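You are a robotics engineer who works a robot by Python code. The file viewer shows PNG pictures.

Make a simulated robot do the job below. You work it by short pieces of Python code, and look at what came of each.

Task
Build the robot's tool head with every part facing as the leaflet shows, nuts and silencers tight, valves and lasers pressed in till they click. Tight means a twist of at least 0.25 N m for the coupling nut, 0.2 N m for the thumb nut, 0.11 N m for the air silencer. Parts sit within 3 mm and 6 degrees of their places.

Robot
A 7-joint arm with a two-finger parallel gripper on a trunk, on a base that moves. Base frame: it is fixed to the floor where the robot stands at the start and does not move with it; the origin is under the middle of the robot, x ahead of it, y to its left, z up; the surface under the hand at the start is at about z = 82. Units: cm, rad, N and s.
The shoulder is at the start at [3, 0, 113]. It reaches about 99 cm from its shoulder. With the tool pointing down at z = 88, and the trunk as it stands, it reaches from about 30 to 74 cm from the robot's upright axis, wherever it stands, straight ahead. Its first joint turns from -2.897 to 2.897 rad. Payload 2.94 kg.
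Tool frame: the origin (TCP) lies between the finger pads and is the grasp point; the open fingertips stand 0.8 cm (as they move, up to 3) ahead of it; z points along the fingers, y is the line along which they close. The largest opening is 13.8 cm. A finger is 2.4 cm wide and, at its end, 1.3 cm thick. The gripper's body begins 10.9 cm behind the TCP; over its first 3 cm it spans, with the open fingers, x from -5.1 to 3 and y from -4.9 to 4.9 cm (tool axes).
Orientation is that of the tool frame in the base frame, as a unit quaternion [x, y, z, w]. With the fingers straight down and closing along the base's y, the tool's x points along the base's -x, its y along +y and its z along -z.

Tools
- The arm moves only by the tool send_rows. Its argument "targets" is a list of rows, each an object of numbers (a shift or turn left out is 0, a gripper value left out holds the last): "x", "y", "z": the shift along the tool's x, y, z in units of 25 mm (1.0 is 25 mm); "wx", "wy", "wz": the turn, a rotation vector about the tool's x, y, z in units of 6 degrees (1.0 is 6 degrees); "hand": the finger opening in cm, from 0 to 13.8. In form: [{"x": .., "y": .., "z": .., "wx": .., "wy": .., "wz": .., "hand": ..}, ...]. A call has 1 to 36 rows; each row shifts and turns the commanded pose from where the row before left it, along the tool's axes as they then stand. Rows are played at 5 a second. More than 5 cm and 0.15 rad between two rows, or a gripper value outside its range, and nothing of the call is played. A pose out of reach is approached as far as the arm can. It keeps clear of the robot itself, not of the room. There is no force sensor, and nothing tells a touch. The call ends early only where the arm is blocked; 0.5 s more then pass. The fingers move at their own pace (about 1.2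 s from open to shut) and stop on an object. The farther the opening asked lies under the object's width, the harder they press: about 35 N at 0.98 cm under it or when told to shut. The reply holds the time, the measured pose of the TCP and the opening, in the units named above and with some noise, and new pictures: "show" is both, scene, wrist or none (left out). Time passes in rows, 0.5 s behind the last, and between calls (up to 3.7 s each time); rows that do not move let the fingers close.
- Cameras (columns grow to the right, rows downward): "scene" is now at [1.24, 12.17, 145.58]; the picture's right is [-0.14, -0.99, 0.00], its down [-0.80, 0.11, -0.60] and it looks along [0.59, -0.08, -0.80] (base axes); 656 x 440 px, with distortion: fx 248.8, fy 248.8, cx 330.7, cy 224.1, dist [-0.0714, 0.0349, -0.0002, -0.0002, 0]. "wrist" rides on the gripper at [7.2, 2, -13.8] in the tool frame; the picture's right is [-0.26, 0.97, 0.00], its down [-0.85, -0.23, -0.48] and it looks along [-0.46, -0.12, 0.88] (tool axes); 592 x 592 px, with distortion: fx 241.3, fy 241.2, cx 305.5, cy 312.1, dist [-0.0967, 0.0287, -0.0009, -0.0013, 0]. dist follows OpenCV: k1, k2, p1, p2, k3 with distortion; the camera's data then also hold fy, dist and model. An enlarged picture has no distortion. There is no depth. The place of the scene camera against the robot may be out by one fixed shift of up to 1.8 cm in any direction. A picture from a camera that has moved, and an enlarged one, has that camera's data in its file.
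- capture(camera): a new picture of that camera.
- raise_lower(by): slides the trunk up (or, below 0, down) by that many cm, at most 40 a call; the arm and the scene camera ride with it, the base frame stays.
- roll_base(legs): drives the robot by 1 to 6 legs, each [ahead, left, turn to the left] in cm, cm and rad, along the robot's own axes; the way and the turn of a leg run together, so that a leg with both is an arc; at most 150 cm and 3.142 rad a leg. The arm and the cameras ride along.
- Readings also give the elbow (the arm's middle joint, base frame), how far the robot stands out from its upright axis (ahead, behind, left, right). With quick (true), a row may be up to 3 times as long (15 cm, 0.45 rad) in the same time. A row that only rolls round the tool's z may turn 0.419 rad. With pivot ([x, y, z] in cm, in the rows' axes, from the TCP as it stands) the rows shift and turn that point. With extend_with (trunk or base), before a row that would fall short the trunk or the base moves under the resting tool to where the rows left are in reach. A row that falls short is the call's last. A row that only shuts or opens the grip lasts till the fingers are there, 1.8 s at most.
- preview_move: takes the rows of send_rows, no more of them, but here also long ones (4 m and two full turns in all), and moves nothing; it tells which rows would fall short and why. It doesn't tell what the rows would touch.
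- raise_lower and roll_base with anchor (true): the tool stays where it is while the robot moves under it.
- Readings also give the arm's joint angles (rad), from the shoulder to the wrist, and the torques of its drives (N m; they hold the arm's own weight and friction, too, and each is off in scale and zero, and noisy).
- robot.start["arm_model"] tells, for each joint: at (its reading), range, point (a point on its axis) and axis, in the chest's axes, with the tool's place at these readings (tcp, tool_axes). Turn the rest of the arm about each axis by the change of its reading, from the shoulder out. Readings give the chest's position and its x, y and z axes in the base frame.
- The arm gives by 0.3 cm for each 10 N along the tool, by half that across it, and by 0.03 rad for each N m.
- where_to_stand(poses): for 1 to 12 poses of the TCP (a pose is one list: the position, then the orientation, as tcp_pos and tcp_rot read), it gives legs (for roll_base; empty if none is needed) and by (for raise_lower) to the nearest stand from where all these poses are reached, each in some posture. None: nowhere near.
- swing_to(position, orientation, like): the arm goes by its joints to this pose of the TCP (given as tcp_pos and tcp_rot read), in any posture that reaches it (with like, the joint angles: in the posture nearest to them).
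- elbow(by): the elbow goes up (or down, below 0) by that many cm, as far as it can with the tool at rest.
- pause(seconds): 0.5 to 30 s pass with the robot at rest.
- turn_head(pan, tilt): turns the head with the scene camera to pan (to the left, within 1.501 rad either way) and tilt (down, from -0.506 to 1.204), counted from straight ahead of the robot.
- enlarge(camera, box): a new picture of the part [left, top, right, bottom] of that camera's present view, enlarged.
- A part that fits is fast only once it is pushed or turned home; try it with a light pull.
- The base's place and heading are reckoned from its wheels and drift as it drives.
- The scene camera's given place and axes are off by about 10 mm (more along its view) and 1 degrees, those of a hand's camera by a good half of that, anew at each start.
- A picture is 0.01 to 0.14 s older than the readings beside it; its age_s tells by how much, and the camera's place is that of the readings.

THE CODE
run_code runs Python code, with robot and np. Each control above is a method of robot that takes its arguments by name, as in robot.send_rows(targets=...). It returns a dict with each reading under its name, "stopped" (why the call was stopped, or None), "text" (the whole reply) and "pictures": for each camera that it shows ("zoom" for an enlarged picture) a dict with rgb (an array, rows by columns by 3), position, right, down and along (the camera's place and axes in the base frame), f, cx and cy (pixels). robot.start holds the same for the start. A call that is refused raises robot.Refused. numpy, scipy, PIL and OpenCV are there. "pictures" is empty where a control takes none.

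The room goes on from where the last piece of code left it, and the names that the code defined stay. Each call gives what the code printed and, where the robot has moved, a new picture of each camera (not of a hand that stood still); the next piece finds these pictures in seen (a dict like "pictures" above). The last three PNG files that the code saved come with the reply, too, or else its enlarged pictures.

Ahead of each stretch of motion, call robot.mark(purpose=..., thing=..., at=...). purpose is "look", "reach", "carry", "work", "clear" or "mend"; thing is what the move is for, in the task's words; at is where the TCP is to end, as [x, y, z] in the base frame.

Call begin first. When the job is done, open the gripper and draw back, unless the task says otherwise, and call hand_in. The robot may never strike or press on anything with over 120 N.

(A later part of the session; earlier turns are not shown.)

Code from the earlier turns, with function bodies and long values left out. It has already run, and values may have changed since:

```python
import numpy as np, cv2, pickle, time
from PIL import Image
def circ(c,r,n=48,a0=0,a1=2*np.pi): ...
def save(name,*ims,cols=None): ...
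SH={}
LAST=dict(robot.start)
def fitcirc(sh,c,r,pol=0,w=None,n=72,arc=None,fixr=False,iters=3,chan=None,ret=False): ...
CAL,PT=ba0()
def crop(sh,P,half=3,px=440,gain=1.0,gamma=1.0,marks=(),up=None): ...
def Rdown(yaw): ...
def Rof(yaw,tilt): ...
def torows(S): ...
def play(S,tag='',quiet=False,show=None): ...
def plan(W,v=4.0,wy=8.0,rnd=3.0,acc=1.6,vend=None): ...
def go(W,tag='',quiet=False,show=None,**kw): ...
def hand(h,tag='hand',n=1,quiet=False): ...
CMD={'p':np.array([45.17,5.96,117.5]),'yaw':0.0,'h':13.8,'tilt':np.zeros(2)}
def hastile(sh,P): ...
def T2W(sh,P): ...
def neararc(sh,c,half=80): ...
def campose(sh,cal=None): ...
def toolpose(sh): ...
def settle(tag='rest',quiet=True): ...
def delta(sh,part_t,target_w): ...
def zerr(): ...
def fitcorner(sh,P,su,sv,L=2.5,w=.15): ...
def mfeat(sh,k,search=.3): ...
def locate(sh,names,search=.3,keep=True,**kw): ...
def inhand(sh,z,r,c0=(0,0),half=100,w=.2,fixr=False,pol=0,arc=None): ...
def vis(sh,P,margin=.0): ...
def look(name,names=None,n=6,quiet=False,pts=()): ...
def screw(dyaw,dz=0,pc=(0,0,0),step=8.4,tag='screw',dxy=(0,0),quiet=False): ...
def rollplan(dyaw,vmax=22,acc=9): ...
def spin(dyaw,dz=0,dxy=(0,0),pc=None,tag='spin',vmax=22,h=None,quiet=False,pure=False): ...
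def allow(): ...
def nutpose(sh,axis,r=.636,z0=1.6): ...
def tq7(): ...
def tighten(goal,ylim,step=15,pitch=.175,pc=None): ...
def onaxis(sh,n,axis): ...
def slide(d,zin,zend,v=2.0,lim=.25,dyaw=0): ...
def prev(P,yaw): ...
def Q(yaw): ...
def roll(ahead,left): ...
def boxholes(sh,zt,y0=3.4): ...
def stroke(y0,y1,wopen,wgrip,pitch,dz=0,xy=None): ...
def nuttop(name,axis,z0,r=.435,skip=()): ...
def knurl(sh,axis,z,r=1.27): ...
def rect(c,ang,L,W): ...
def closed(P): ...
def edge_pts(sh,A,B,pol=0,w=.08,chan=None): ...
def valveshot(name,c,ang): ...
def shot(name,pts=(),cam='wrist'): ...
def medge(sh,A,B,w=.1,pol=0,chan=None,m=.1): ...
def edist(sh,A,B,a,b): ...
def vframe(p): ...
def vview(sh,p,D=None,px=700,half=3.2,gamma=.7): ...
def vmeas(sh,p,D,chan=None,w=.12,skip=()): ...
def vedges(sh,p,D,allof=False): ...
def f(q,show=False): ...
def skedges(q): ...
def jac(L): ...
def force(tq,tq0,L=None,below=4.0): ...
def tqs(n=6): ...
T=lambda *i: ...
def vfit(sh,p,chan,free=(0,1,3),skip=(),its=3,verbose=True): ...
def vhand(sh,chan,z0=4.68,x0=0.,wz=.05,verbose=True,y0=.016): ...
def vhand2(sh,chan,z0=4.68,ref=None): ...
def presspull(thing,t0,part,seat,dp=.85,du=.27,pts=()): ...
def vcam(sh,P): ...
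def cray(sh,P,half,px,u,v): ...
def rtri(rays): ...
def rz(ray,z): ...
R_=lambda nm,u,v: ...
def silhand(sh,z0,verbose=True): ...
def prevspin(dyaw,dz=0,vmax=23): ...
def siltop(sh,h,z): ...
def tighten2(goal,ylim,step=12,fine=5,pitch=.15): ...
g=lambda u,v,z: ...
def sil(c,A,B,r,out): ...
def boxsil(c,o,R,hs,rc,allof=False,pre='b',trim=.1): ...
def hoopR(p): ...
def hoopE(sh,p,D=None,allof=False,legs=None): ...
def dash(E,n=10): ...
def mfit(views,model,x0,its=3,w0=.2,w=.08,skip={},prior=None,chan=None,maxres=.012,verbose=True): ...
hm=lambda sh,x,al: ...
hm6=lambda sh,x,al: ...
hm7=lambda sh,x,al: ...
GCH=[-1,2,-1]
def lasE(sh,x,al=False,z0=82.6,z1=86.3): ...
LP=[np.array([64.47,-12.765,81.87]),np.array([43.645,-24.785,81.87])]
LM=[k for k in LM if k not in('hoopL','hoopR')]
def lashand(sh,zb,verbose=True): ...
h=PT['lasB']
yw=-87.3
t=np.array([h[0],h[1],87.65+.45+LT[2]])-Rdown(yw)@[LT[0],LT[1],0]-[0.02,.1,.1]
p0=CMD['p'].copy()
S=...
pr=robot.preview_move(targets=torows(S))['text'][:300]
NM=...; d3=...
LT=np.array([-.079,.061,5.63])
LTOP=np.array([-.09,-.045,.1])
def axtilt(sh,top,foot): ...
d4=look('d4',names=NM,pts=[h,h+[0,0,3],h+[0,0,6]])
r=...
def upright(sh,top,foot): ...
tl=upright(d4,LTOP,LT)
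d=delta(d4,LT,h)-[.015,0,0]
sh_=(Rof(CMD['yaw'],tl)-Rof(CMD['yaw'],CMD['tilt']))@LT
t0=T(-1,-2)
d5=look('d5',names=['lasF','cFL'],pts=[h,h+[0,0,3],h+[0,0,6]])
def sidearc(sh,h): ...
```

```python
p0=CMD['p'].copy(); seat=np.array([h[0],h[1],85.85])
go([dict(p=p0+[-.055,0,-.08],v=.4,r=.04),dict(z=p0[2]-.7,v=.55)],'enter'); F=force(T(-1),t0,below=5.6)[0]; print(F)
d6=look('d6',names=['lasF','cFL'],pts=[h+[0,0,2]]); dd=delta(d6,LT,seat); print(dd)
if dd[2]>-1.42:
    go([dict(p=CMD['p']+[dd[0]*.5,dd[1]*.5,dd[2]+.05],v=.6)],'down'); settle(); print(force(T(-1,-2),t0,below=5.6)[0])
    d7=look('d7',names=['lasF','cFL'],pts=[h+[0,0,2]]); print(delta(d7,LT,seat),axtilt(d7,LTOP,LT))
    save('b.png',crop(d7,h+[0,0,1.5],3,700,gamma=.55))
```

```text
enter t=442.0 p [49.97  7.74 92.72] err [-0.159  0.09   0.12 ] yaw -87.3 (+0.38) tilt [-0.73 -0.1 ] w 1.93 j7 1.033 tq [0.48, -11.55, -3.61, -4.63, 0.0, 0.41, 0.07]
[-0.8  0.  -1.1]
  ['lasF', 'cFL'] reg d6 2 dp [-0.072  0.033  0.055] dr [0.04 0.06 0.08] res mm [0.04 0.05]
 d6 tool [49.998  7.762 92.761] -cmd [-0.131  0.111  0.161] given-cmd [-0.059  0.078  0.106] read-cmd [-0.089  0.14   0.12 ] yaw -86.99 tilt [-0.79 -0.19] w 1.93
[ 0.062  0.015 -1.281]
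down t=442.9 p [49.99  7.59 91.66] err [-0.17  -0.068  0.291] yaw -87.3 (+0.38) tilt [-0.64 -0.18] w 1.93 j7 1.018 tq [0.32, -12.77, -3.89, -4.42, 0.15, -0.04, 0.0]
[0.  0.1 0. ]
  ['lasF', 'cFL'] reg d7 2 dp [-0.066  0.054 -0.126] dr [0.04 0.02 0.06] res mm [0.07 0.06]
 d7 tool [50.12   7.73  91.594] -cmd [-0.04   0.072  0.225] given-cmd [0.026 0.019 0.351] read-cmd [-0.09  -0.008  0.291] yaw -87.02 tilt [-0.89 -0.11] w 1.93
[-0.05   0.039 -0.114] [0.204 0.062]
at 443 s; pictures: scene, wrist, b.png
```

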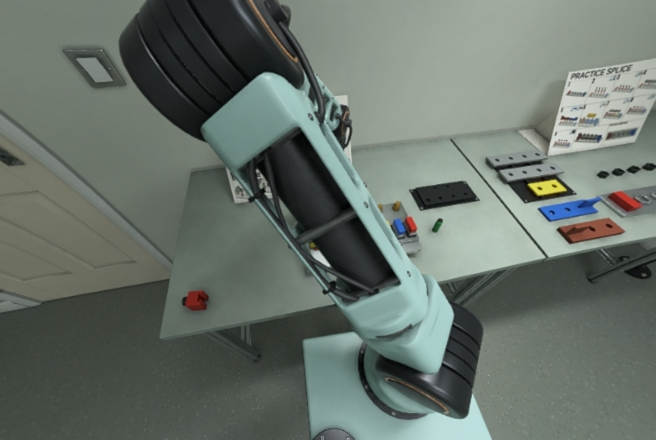

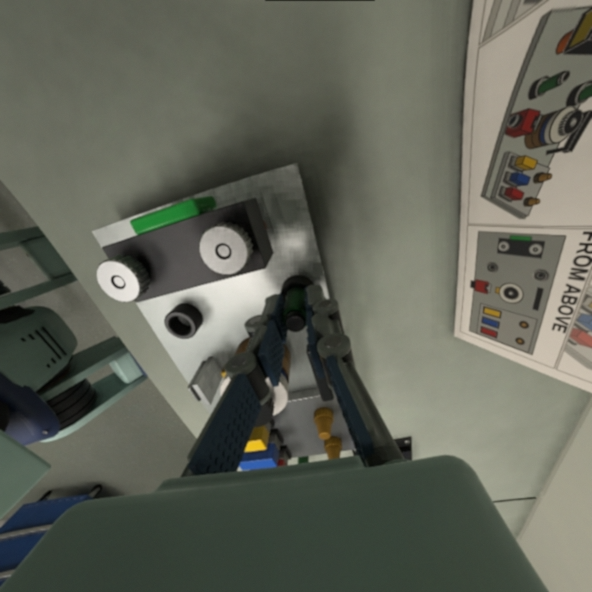

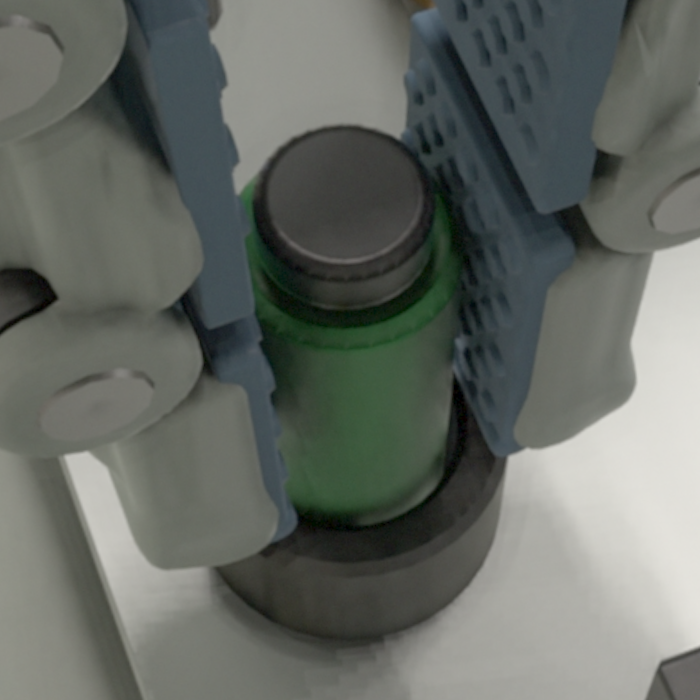

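```python
def presspull(thing,t0,part,seat,zo,names,dp=.9,du=.17,pts=(),dxy=(0,0)):
    robot.mark(purpose='work',thing=thing,at=[float(v) for v in np.round(LAST['tcp_pos'],1)])
    go([dict(p=CMD['p']+[dxy[0],dxy[1],-dp],v=.7)],'press'); a=look('press',names=names,pts=pts); print(delta(a,part,seat),'force',force(T(-1),t0,below=part[2])[0])
    zs=toolpose(a)[0][2]-zo
    go([dict(z=zs,v=1.0),dict(z=zs+du,v=.2)],'pull'); settle(); b=look('pull',names=names,pts=pts); print(delta(b,part,seat),'force',force(T(-1,-2),t0,below=part[2])[0])
    print('moved',toolpose(b)[0]-toolpose(a)[0]); return zs,a,b
zs,a,b=presspull('laser',t0,LT,seat,.19,['lasF','cFL'],pts=[h+[0,0,2]],dxy=(-.03,.02))
lashand(b,5.63); save('b.png',crop(b,h+[0,0,1.5],3,700,gamma=.55))
```

```text
press t=444.1 p [50.07  7.68 91.43] err [-0.06   0.002  0.961] yaw -87.3 (+0.38) tilt [-0.65 -0.02] w 1.93 j7 1.014 tq [0.66, -6.11, -0.83, -1.01, 0.32, -0.85, 0.03]
  ['lasF', 'cFL'] reg press 2 dp [-0.082  0.056 -0.009] dr [0.04 0.05 0.08] res mm [0.05 0.05]
 press tool [50.067  7.729 91.481] -cmd [-0.063  0.051  1.011] given-cmd [ 0.019 -0.005  1.021] read-cmd [0.01  0.052 0.961] yaw -87.04 tilt [-0.68 -0.01] w 1.93
[-0.018  0.031 -0.   ] force [  2.5  -0.8 -21.5]
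pull t=444.7 p [50.07  7.69 91.44] err [-0.06   0.012 -0.021] yaw -87.3 (+0.38) tilt [-0.64 -0.18] w 1.93 j7 1.018 tq [-0.25, -14.31, -5.18, -5.43, -0.04, 0.12, 0.04]
  ['lasF', 'cFL'] reg pull 2 dp [-0.077  0.057 -0.019] dr [0.04 0.05 0.09] res mm [0.05 0.06]
 pull tool [50.07   7.735 91.479] -cmd [-0.06   0.057  0.018] given-cmd [0.016 0.001 0.037] read-cmd [ 0.01   0.062 -0.021] yaw -87.03 tilt [-0.69 -0.06] w 1.93
[-0.019  0.03   0.001] force [-0.2  0.1  5.8]
moved [ 0.003  0.006 -0.002]
 top [-0.117 -0.029  0.051] 0.615 0.0073 cap [-0.103 -0.036  0.171] 0.002 foot [0.071 0.073 5.509] 0.0243
at 445 s; pictures: scene, wrist, b.png
```

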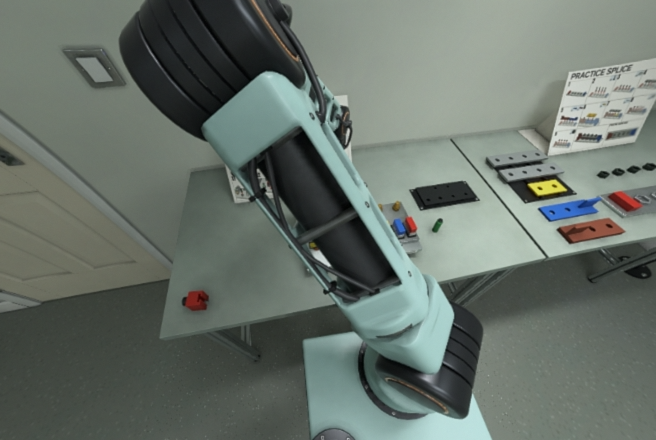

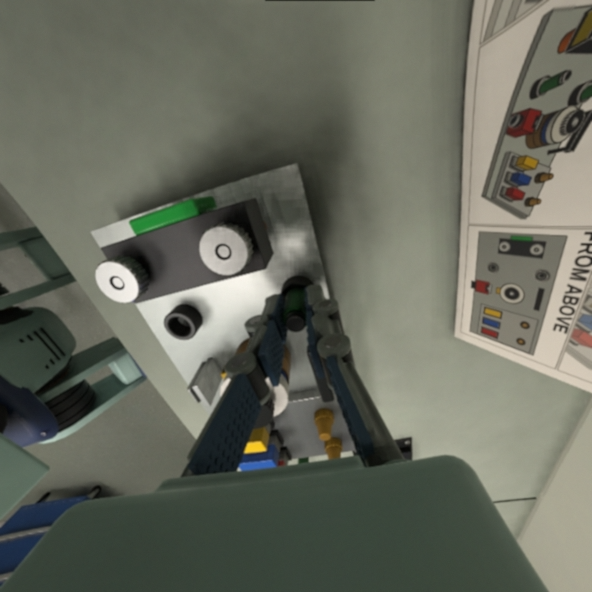

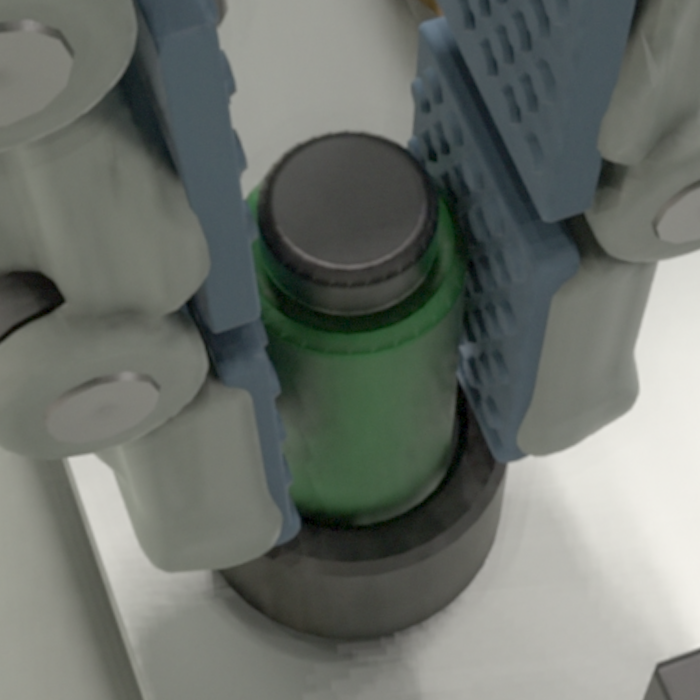

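```python
robot.mark(purpose='clear',thing='laser',at=[50.07,7.7,97])
go([dict(z=zs,v=.8)],'relax'); hand(3.2,'open')
LM=[k for k in LM if k!='lasB']
c=LP[1]; robot.mark(purpose='reach',thing='laser',at=[43.65,-24.79,87.5])
p0=CMD['p'].copy()
S=plan([dict(z=95.0,v=2.0,r=.4),dict(p=[p0[0]-.3,p0[1]-1.5,97.6],tilt=np.zeros(2)),dict(p=[45.5,-17,96.5]),dict(p=[c[0]+.05,c[1]-.1,93.5],v=2.5,r=1.2),dict(z=91.1,v=1.4)])
for s_ in S: print(np.round(s_[0],2),round(s_[1],1),s_[3])
pr=robot.preview_move(targets=torows(S))['text'][:300]; print(pr)
if pr.startswith('every'):
    play(S,'over laser'); settle()
    d8=look('d8',names=['mBR','cBR','hh0','hh1','cFR'],pts=[c+[0,0,5],c+[0,0,1]])
    x=mfit([d8],lasE,[c[0],c[1],.942],w0=.25,chan=GCH,prior=np.array([.05,.05,1])); a,b=lashand(d8,toolpose(d8)[0][2]-81.87); print(T2W(d8,a),T2W(d8,b))
    save('b.png',crop(d8,c+[0,0,3],3.5,700,gamma=.6,marks=[circ(c+[0,0,5.58],.6),circ(c+[0,0,4.9],.94),circ(c+[0,0,.1],.94)]))
```

```text
relax t=445.5 p [50.07  7.68 91.44] err [-0.06   0.002  0.149] yaw -87.3 (+0.38) tilt [-0.64 -0.18] w 1.93 j7 1.018 tq [0.6, -12.89, -4.42, -5.64, 0.19, 0.03, 0.03]
open t=446.3 p [50.1   7.68 91.45] err [-0.03   0.002  0.159] yaw -87.3 (+0.38) tilt [-0.64 -0.18] w 3.29 j7 1.018 tq [0.29, -11.75, -4.0, -4.56, 0.06, 0.17, 0.07]
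[50.13  7.68 92.57] -87.3 [-0.551  0.99 ]
[50.13  7.68 94.56] -87.3 [-0.551  0.99 ]
[49.93  6.65 96.7 ] -87.3 [-0.19   0.341]
[49.32  3.43 97.47] -87.3 [0. 0.]
[48.59 -0.46 97.28] -87.3 [0. 0.]
[47.86 -4.36 97.1 ] -87.3 [0. 0.]
[47.13 -8.26 96.91] -87.3 [0. 0.]
[ 46.4  -12.16  96.73] -87.3 [0. 0.]
[ 45.71 -15.82  96.47] -87.3 [0. 0.]
[ 45.19 -18.31  95.94] -87.3 [0. 0.]
[ 44.68 -20.59  95.14] -87.3 [0. 0.]
[ 44.16 -22.85  94.27] -87.3 [0. 0.]
[ 43.77 -24.58  93.35] -87.3 [0. 0.]
[ 43.7  -24.88  92.18] -87.3 [0. 0.]
[ 43.7  -24.88  91.1 ] -87.3 [0. 0.]
every row is in reach
over laser t=449.8 p [ 43.46 -24.78  91.05] err [-0.235  0.105 -0.05 ] yaw -87.3 (+0.22) tilt [-0.09  0.24] w 3.29 j7 0.264 tq [0.08, -13.46, -4.24, -4.74, 0.11, 0.15, 0.06]
  ['mBR', 'cFR', 'cBR', 'hh0', 'hh1'] reg d8 5 dp [-0.066  0.054 -0.098] dr [0.01 0.01 0.05] res mm [0.06 0.07 0.09 0.07 0.07]
 d8 tool [ 43.735 -24.85   91.11 ] -cmd [0.04  0.035 0.01 ] given-cmd [ 0.106 -0.018  0.108] read-cmd [-0.135  0.135 -0.02 ] yaw -86.95 tilt [-0.08  0.24] w 3.29
[ 43.645 -24.787   0.942]
  d8 {'side.-1': [0.0, -0.0], 'side.1': [0.0, -0.0]}
 top [ 0.015 -0.095  3.66 ] 0.616 0.0097 cap [ 0.041 -0.085  3.78 ] 0.0012 foot [ 0.033 -0.073  9.12 ] 0.0044
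[ 43.634 -24.825  87.45 ] [ 43.648 -24.781  81.99 ]
at 450 s; pictures: scene, wrist, b.png
```

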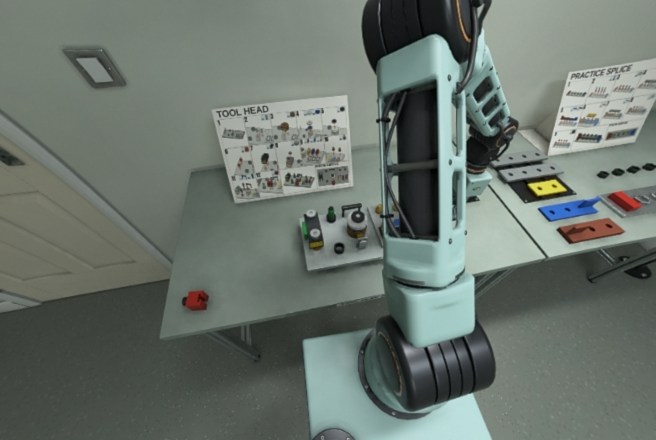

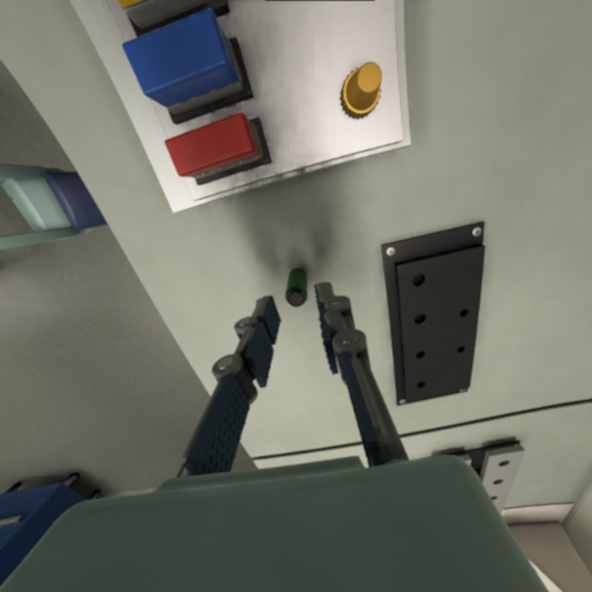

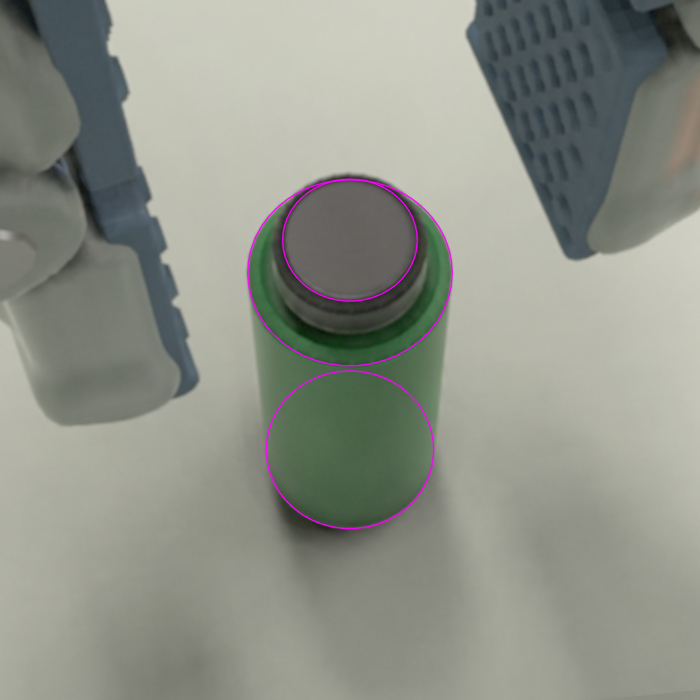

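```python
k=np.array([x[0],x[1],87.5-1.7]); d=k-T2W(d8,[0,.016,1.7]); print(d)
go([dict(p=CMD['p']+d*[1,1,.4],v=1.5,r=.5),dict(z=CMD['p'][2]+d[2],v=1.1)],'at laser')
hand(.85,'grip')
d9=look('d9',names=['mBR','cBR','hh0','hh1','cFR'],pts=[c+[0,0,5],c+[0,0,1]])
zb=toolpose(d9)[0][2]-81.87; print(zb); a,b=lashand(d9,zb)
save('b.png',crop(d9,c+[0,0,3],3.5,800,gamma=.6,marks=[circ(T2W(d9,a),.585),circ(T2W(d9,b),.93)]))
```

```text
[-0.104  0.055 -3.61 ]
at laser t=451.5 p [ 43.64 -24.77  87.44] err [ 0.049  0.06  -0.05 ] yaw -87.3 (+0.22) tilt [-0.09  0.24] w 3.29 j7 0.22 tq [0.03, -14.32, -4.06, -3.89, 0.18, 0.03, 0.0]
grip t=452.2 p [ 43.64 -24.77  87.44] err [ 0.049  0.06  -0.05 ] yaw -87.3 (+0.22) tilt [-0.09  0.24] w 1.86 j7 0.218 tq [0.24, -13.87, -4.19, -4.11, 0.1, 0.11, 0.05]
  ['mBR', 'cFR', 'cBR', 'hh0', 'hh1'] reg d9 5 dp [ 0.127 -0.046  0.058] dr [0.01 0.03 0.11] res mm [0.07 0.08 0.08 0.1  0.07]
 d9 tool [ 43.737 -24.822  87.563] -cmd [0.146 0.009 0.073] given-cmd [0.019 0.055 0.014] read-cmd [ 0.119  0.11  -0.05 ] yaw -86.94 tilt [-0.06  0.19] w 1.86
5.692701012985722
 top [-0.012  0.06   0.113] 0.615 0.0085 cap [0.008 0.039 0.233] 0.0021 foot [ 0.012 -0.032  5.573] 0.0072
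at 452 s; pictures: scene, wrist, b.png
```

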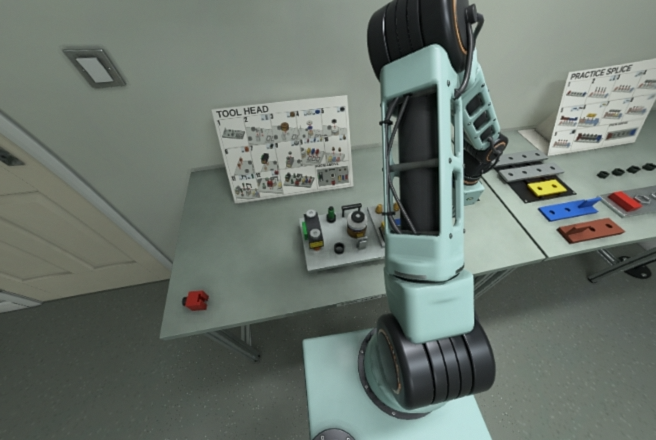

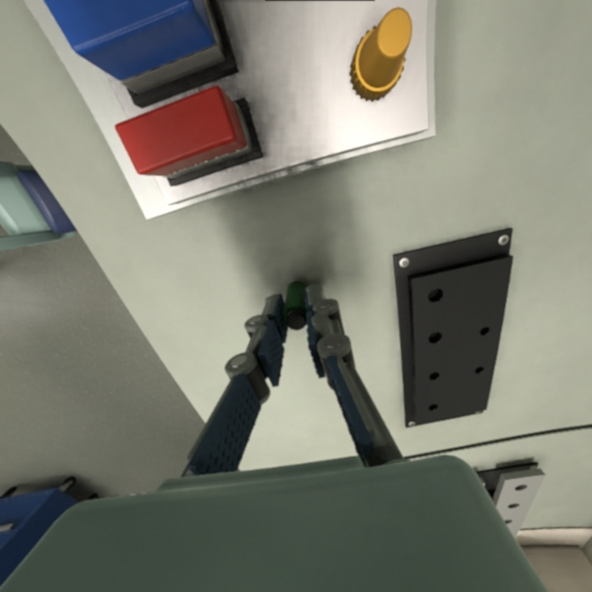

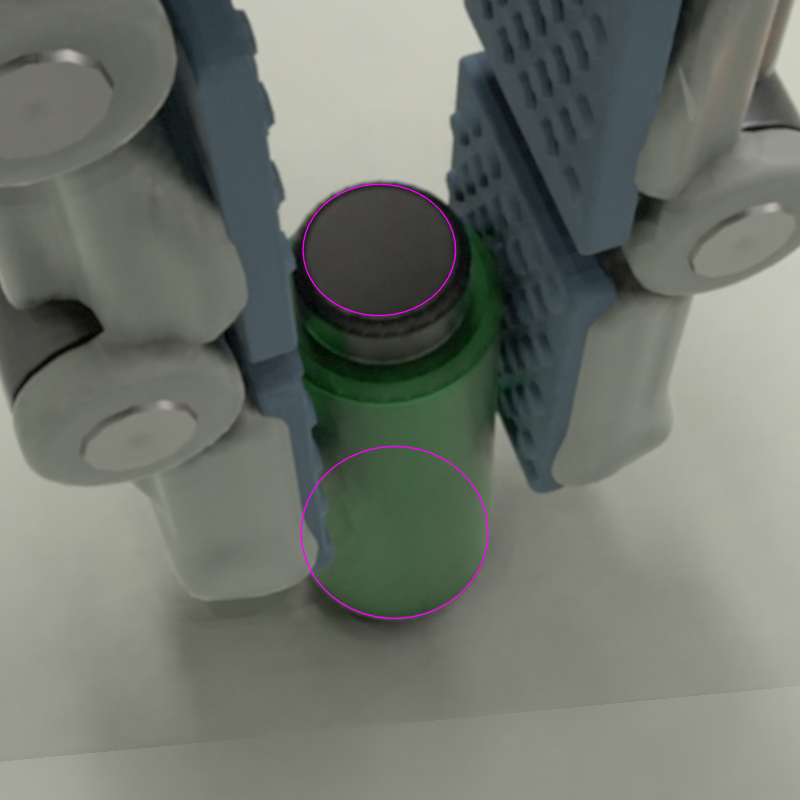

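```python
LT=np.array([.012,-.033,5.69]); LTOP=np.array([.004,.045,.17]); h=PT['lasF']
robot.mark(purpose='carry',thing='laser',at=[39.06,7.13,91.55])
tl=upright(d9,LTOP,LT); yw=-87.3; Rr=Rof(yw+.3,tl+[.2,.05]); print(tl)
t=np.array([h[0],h[1],87.65+.35])-Rr@LT-[0.0,.09,.12]; p0=CMD['p'].copy()
S=plan([dict(z=89.5,v=1.8,r=.6),dict(p=[p0[0]-.4,p0[1]+1.5,96]),dict(p=[41.5,-15,97.8]),dict(p=[t[0]+.1,t[1]-1.2,97.6],tilt=tl,r=1.5),dict(p=[t[0],t[1],95.8],v=1.7,r=.6),dict(z=t[2],v=1.2)])
for s_ in S: print(np.round(s_[0],2),round(s_[1],1))
pr=robot.preview_move(targets=torows(S))['text'][:300]; print(pr)
if pr.startswith('every'):
    play(S,'over socket'); settle(); t0=T(-1,-2)
    NM=['cBL','cFL','mBR','cBR','cFR']
    e1=look('e1',names=NM,pts=[h,h+[0,0,3],h+[0,0,6]])
    a,b=lashand(e1,LT[2]); print(delta(e1,LT,h),axtilt(e1,LTOP,LT))
    print(fitcirc(e1,h,1.483,0,w=.15,arc=sidearc(e1,h),fixr=True)); print(fitcirc(e1,h-[0,0,1.72],1.5,0,w=.15,arc=neararc(e1,h,60),fixr=True))
    if e1['ims']: save('a.png',*e1['ims'],cols=6)
    save('b.png',crop(e1,h+[0,0,2.5],3.6,1000,gamma=.55,marks=[circ(T2W(e1,a),.585),circ(T2W(e1,b),.93),circ(h,1.483),circ(h-[0,0,1.72],1.5)]))
```

```text
[-0.226 -0.876]
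[ 43.59 -24.83  88.72] -87.3
[ 43.52 -24.56  90.67] -87.3
[ 43.31 -23.76  93.88] -87.3
[ 42.83 -21.54  96.27] -87.3
[ 42.09 -17.9   97.17] -87.3
[ 41.43 -14.12  97.71] -87.3
[ 40.96 -10.25  97.75] -87.3
[40.51 -6.38 97.72] -87.3
[40.07 -2.5  97.68] -87.3
[39.63  1.37 97.64] -87.3
[39.25  4.64 97.61] -87.3
[39.08  6.21 96.98] -87.3
[39.02  6.97 95.69] -87.3
[39.02  7.03 94.54] -87.3
[39.02  7.03 93.57] -87.3
every row is in reach
over socket t=455.6 p [38.87  7.14 93.53] err [-0.146  0.106 -0.04 ] yaw -87.3 (+0.14) tilt [0.72 0.26] w 1.86 j7 1.052 tq [-0.31, -6.61, -2.62, -4.27, 0.04, 0.0, 0.02]
  ['cFL', 'cBL'] reg e1 2 dp [ 0.072 -0.003 -0.053] dr [-0.    0.02  0.14] res mm [0.03 0.03]
 e1 tool [38.858  7.076 93.59 ] -cmd [-0.158  0.042  0.02 ] given-cmd [-0.229  0.045  0.073] read-cmd [-0.086  0.156 -0.01 ] yaw -87.01 tilt [0.73 0.1 ] w 1.86
 top [-0.016  0.056  0.11 ] 0.616 0.0066 cap [0.002 0.044 0.23 ] 0.0011 foot [ 0.006 -0.04   5.569] 0.0035
[ 0.168  0.035 -0.329] [-0.085  0.142]
(array([39.048,  7.148, 87.571]), 1.483, np.float64(0.0016851893094485789))
(array([39.05 ,  7.1  , 85.851]), 1.5, np.float64(0.002869468867555566))
at 456 s; pictures: scene, wrist, a.png, b.png
```

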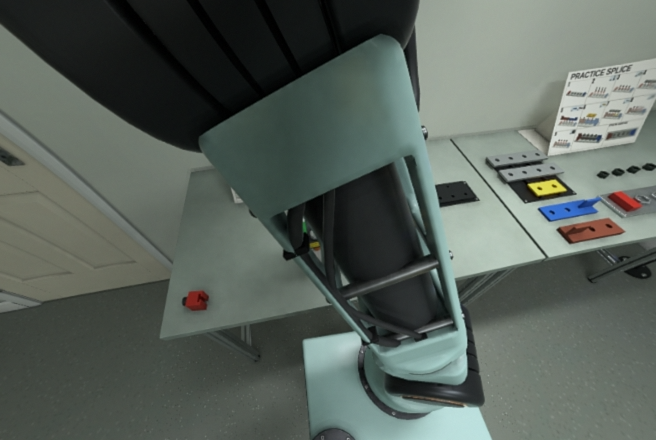

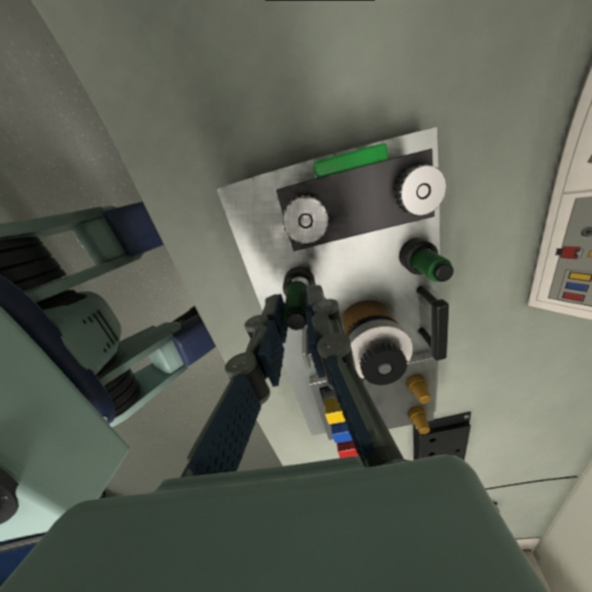

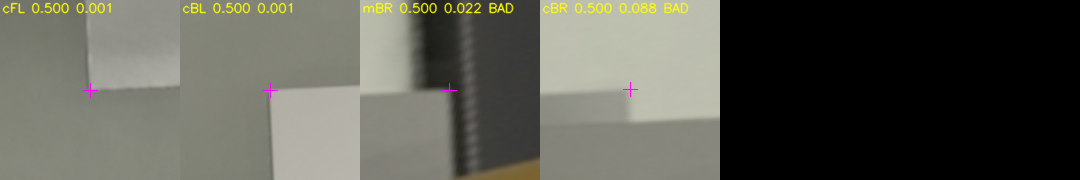

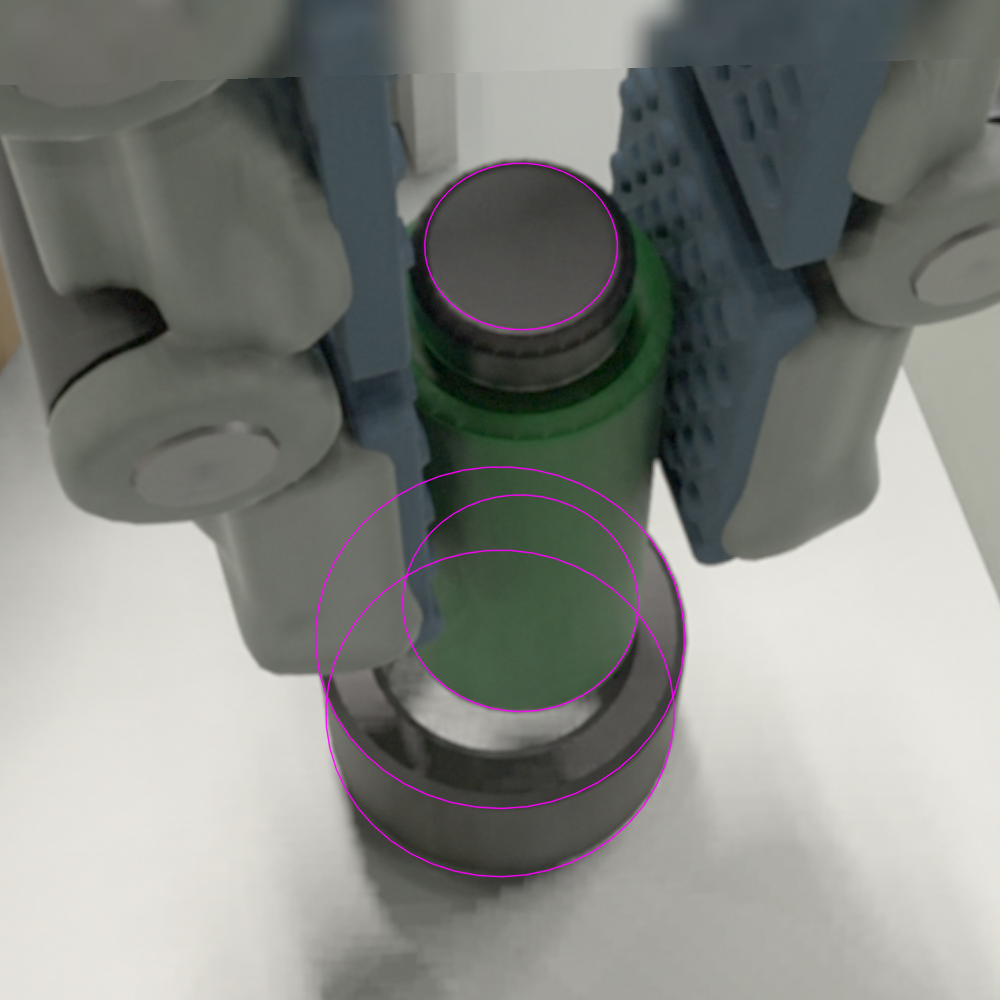

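```python
NM=['cBL','cFL']; LT=np.array([.006,-.04,5.69]); seat=np.array([h[0],h[1],85.85]); d=delta(e1,LT,h)-[.01,0,0]; print(d)
p0=CMD['p'].copy()
go([dict(p=p0+[d[0],d[1],-.08],v=.4,r=.04),dict(z=p0[2]-.75,v=.55)],'enter'); print(force(T(-1),t0,below=5.6)[0])
e2=look('e2',names=NM,pts=[h+[0,0,2]]); dd=delta(e2,LT,seat); print(dd)
if dd[2]>-1.42:
    go([dict(p=CMD['p']+[dd[0]*.5,dd[1]*.5,dd[2]+.1],v=.6)],'down'); settle(); print(force(T(-1,-2),t0,below=5.6)[0])
    e3=look('e3',names=NM,pts=[h+[0,0,2]]); print(delta(e3,LT,seat),axtilt(e3,LTOP,LT))
    save('b.png',crop(e3,h+[0,0,1.5],3,700,gamma=.55))
```

```text
[ 0.164  0.042 -0.329]
enter t=456.8 p [38.97  7.07 92.73] err [-0.21  -0.006 -0.09 ] yaw -87.3 (+0.22) tilt [0.56 0.1 ] w 1.86 j7 1.033 tq [-0.42, -6.61, -2.71, -4.74, 0.05, 0.13, 0.06]
[-0.2  0.2  1.7]
  ['cFL', 'cBL'] reg e2 2 dp [-0.033  0.017  0.044] dr [0.01 0.   0.11] res mm [0.03 0.03]
 e2 tool [39.053  7.141 92.919] -cmd [-0.127  0.065  0.099] given-cmd [-0.094  0.048  0.055] read-cmd [-0.14   0.044 -0.09 ] yaw -87.03 tilt [0.78 0.1 ] w 1.86
[-0.026 -0.023 -1.379]
down t=457.8 p [38.99  7.12 91.7 ] err [-0.177  0.055  0.159] yaw -87.3 (+0.30) tilt [0.57 0.1 ] w 1.86 j7 0.995 tq [0.15, -7.36, -2.33, -3.87, 0.18, -0.05, 0.03]
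[-0.1  0.3  1.2]
  ['cFL', 'cBL'] reg e3 2 dp [-0.049  0.108  0.008] dr [0.02 0.06 0.2 ] res mm [0.02 0.03]
 e3 tool [39.051  7.149 91.715] -cmd [-0.115  0.084  0.174] given-cmd [-0.067 -0.024  0.167] read-cmd [-0.127  0.115  0.169] yaw -86.99 tilt [0.72 0.16] w 1.86
[-0.019 -0.037 -0.175] [-0.16   0.138]
at 458 s; pictures: scene, wrist, b.png
```

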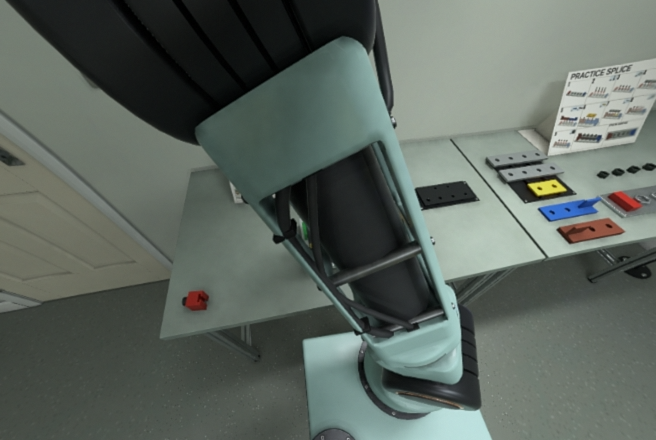

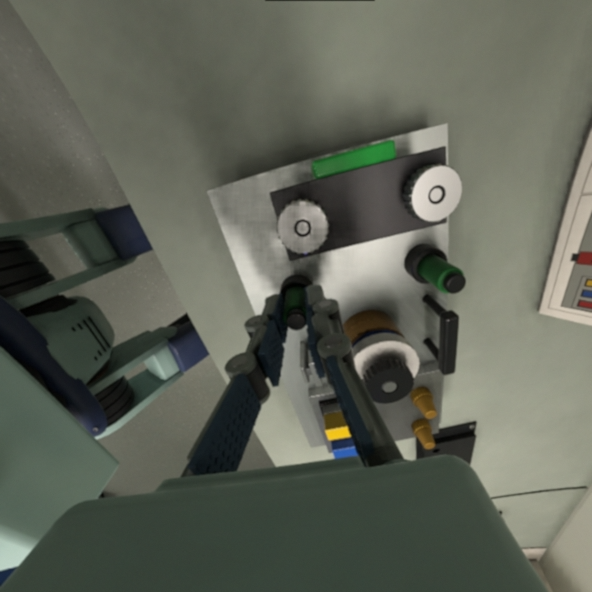

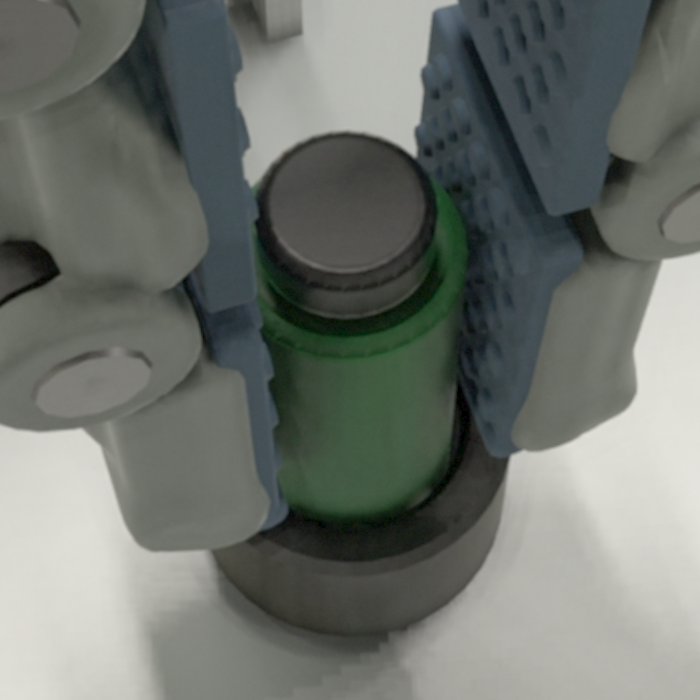

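```python
t0=T(-1,-2)
zs,a,b=presspull('laser',t0,LT,seat,.15,NM,dp=.97,du=.17,pts=[h+[0,0,2]],dxy=(-.015,-.03))
lashand(b,5.69); save('b.png',crop(b,h+[0,0,1.5],3,700,gamma=.55))
```

```text
press t=458.9 p [38.94  7.08 91.49] err [-0.212  0.045  0.919] yaw -87.3 (+0.22) tilt [0.64 0.34] w 1.86 j7 0.981 tq [0.23, -3.96, -0.54, -1.59, 0.26, -1.08, 0.09]
  ['cFL', 'cBL'] reg press 2 dp [-0.043  0.012 -0.097] dr [-0.01  0.    0.07] res mm [0.02 0.02]
 press tool [39.024  7.102 91.495] -cmd [-0.128  0.067  0.924] given-cmd [-0.085  0.056  1.021] read-cmd [-0.142  0.095  0.919] yaw -87.05 tilt [0.52 0.31] w 1.86
[ 0.028 -0.005  0.045] force [  3.3  -0.8 -21.8]
pull t=459.5 p [38.93  7.09 91.49] err [-0.222  0.055 -0.025] yaw -87.3 (+0.22) tilt [0.56 0.26] w 1.86 j7 0.99 tq [-0.47, -9.16, -3.55, -6.22, 0.25, -0.53, 0.03]
  ['cFL', 'cBL'] reg pull 2 dp [-0.051  0.006 -0.092] dr [-0.01  0.    0.06] res mm [0.02 0.02]
 pull tool [39.019  7.111 91.492] -cmd [-0.132  0.076 -0.022] given-cmd [-0.081  0.071  0.07 ] read-cmd [-0.152  0.105 -0.025] yaw -87.03 tilt [0.52 0.21] w 1.86
[ 0.033 -0.004  0.048] force [2.  0.1 6.5]
moved [-0.004  0.009 -0.002]
 top [-0.055  0.025  0.11 ] 0.618 0.0077 cap [-0.042  0.016  0.23 ] 0.0023 foot [ 0.086 -0.118  5.569] 0.0224
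at 460 s; pictures: scene, wrist, b.png
```

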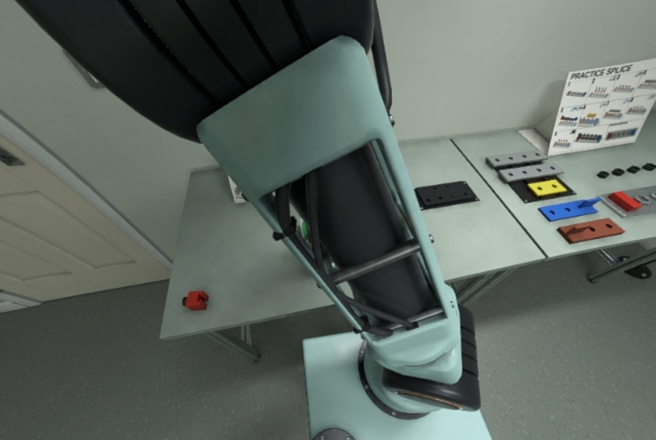

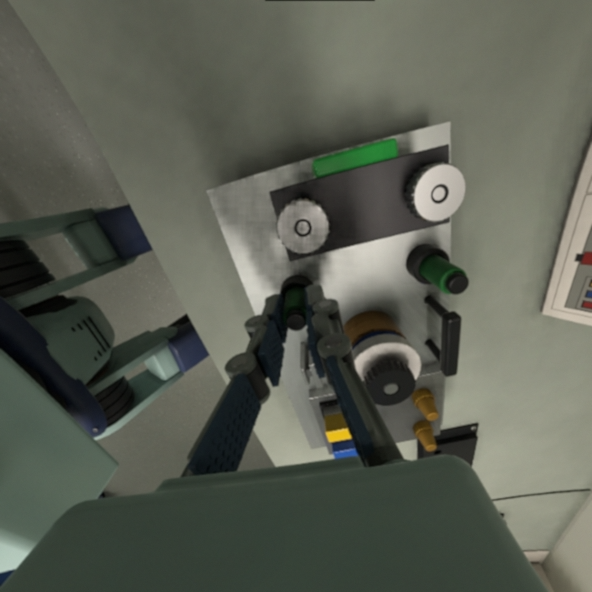

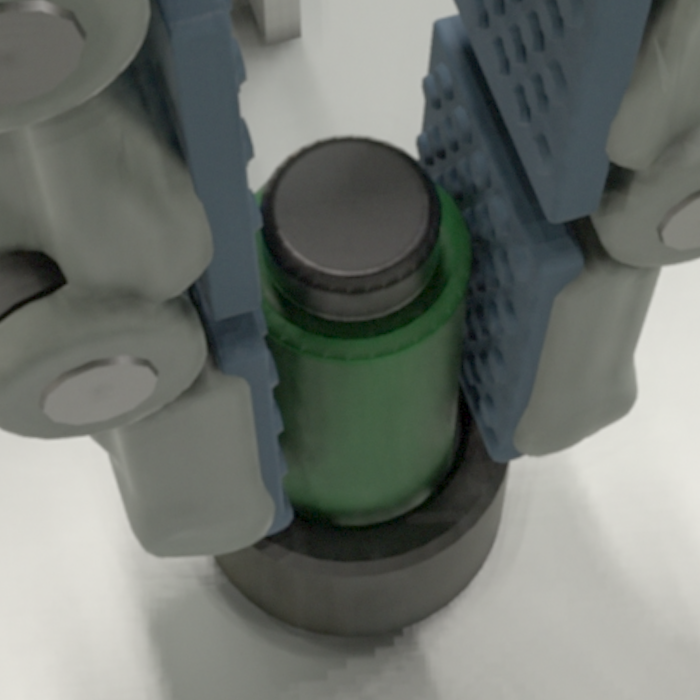

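```python
robot.mark(purpose='clear',thing='laser',at=[39.0,7.1,97])
go([dict(z=zs,v=.8)],'relax'); hand(3.2,'open')
LM=[k for k in LM if k!='lasF']
CC=np.array([31.3,45.5,84.2]); RL=np.array([38.8,.7,88.3])
print('cam',[(n,np.round(campose(sh)[0],0).tolist()) for n,sh in SH.items() if sh['cam']=='wrist' and vis(sh,CC) and hastile(sh,CC)])
print('rail',[(n,np.round(campose(sh)[0],0).tolist()) for n,sh in SH.items() if sh['cam']=='wrist' and vis(sh,RL) and hastile(sh,RL+[0,0,1.5]) and 'd' in sh])
```

```text
relax t=460.3 p [38.93  7.09 91.49] err [-0.222  0.055  0.145] yaw -87.3 (+0.22) tilt [0.56 0.26] w 1.86 j7 0.988 tq [0.6, -7.65, -2.98, -6.18, 0.38, -0.67, 0.0]
open t=461.1 p [39.05  7.07 91.49] err [-0.102  0.035  0.145] yaw -87.3 (+0.30) tilt [1.13 0.19] w 3.16 j7 0.988 tq [-0.22, -7.66, -2.39, -3.78, 0.09, 0.0, 0.06]
cam [('w0', [37.0, 9.0, 131.0]), ('b1', [48.0, 35.0, 104.0]), ('m2', [54.0, 36.0, 112.0]), ('c3', [59.0, -1.0, 108.0])]
rail [('w0', [37.0, 9.0, 131.0]), ('b4', [37.0, 3.0, 104.0]), ('n8', [53.0, -0.0, 109.0]), ('n9', [53.0, -1.0, 109.0]), ('v19', [44.0, -6.0, 107.0])]
at 461 s; pictures: scene, wrist
```

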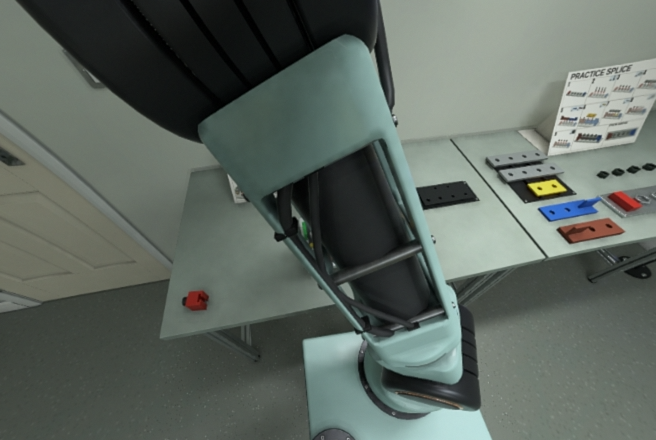

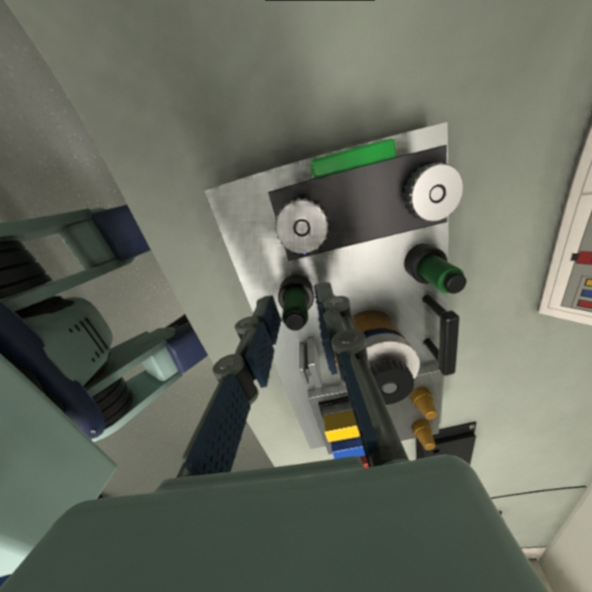

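```python
e4=look('e4',names=NM,pts=[RL+[0,0,1.5],RL-[0,0,2.3]])
save('a.png',*[crop(SH[n],RL,3,590,gamma=.6) for n in ('w0','b4','v19','e4','n8','v3')],cols=3)
sc4=robot.enlarge(camera='scene',box=[178,284,216,316])['pictures']['zoom']['rgb']
ims=[crop(SH[n],CC,4.5,590,gamma=.55) for n in ('w0','b1','m2','c3','v17')]
save('b.png',*ims,cols=3)
Image.fromarray((255*(sc4/255.)**.6).astype(np.uint8)).resize((1312,888),Image.LANCZOS).save('c.png')
```

```text
['cFL', 'cBL'] reg e4 2 dp [-0.014 -0.08  -0.023] dr [0.01 0.04 0.17] res mm [0.03 0.03]
 e4 tool [39.095  7.105 91.531] -cmd [-0.057  0.07   0.186] given-cmd [-0.043  0.15   0.209] read-cmd [-0.032  0.085  0.145] yaw -87.02 tilt [0.99 0.13] w 3.16
at 461 s; pictures: a.png, b.png, c.png
```

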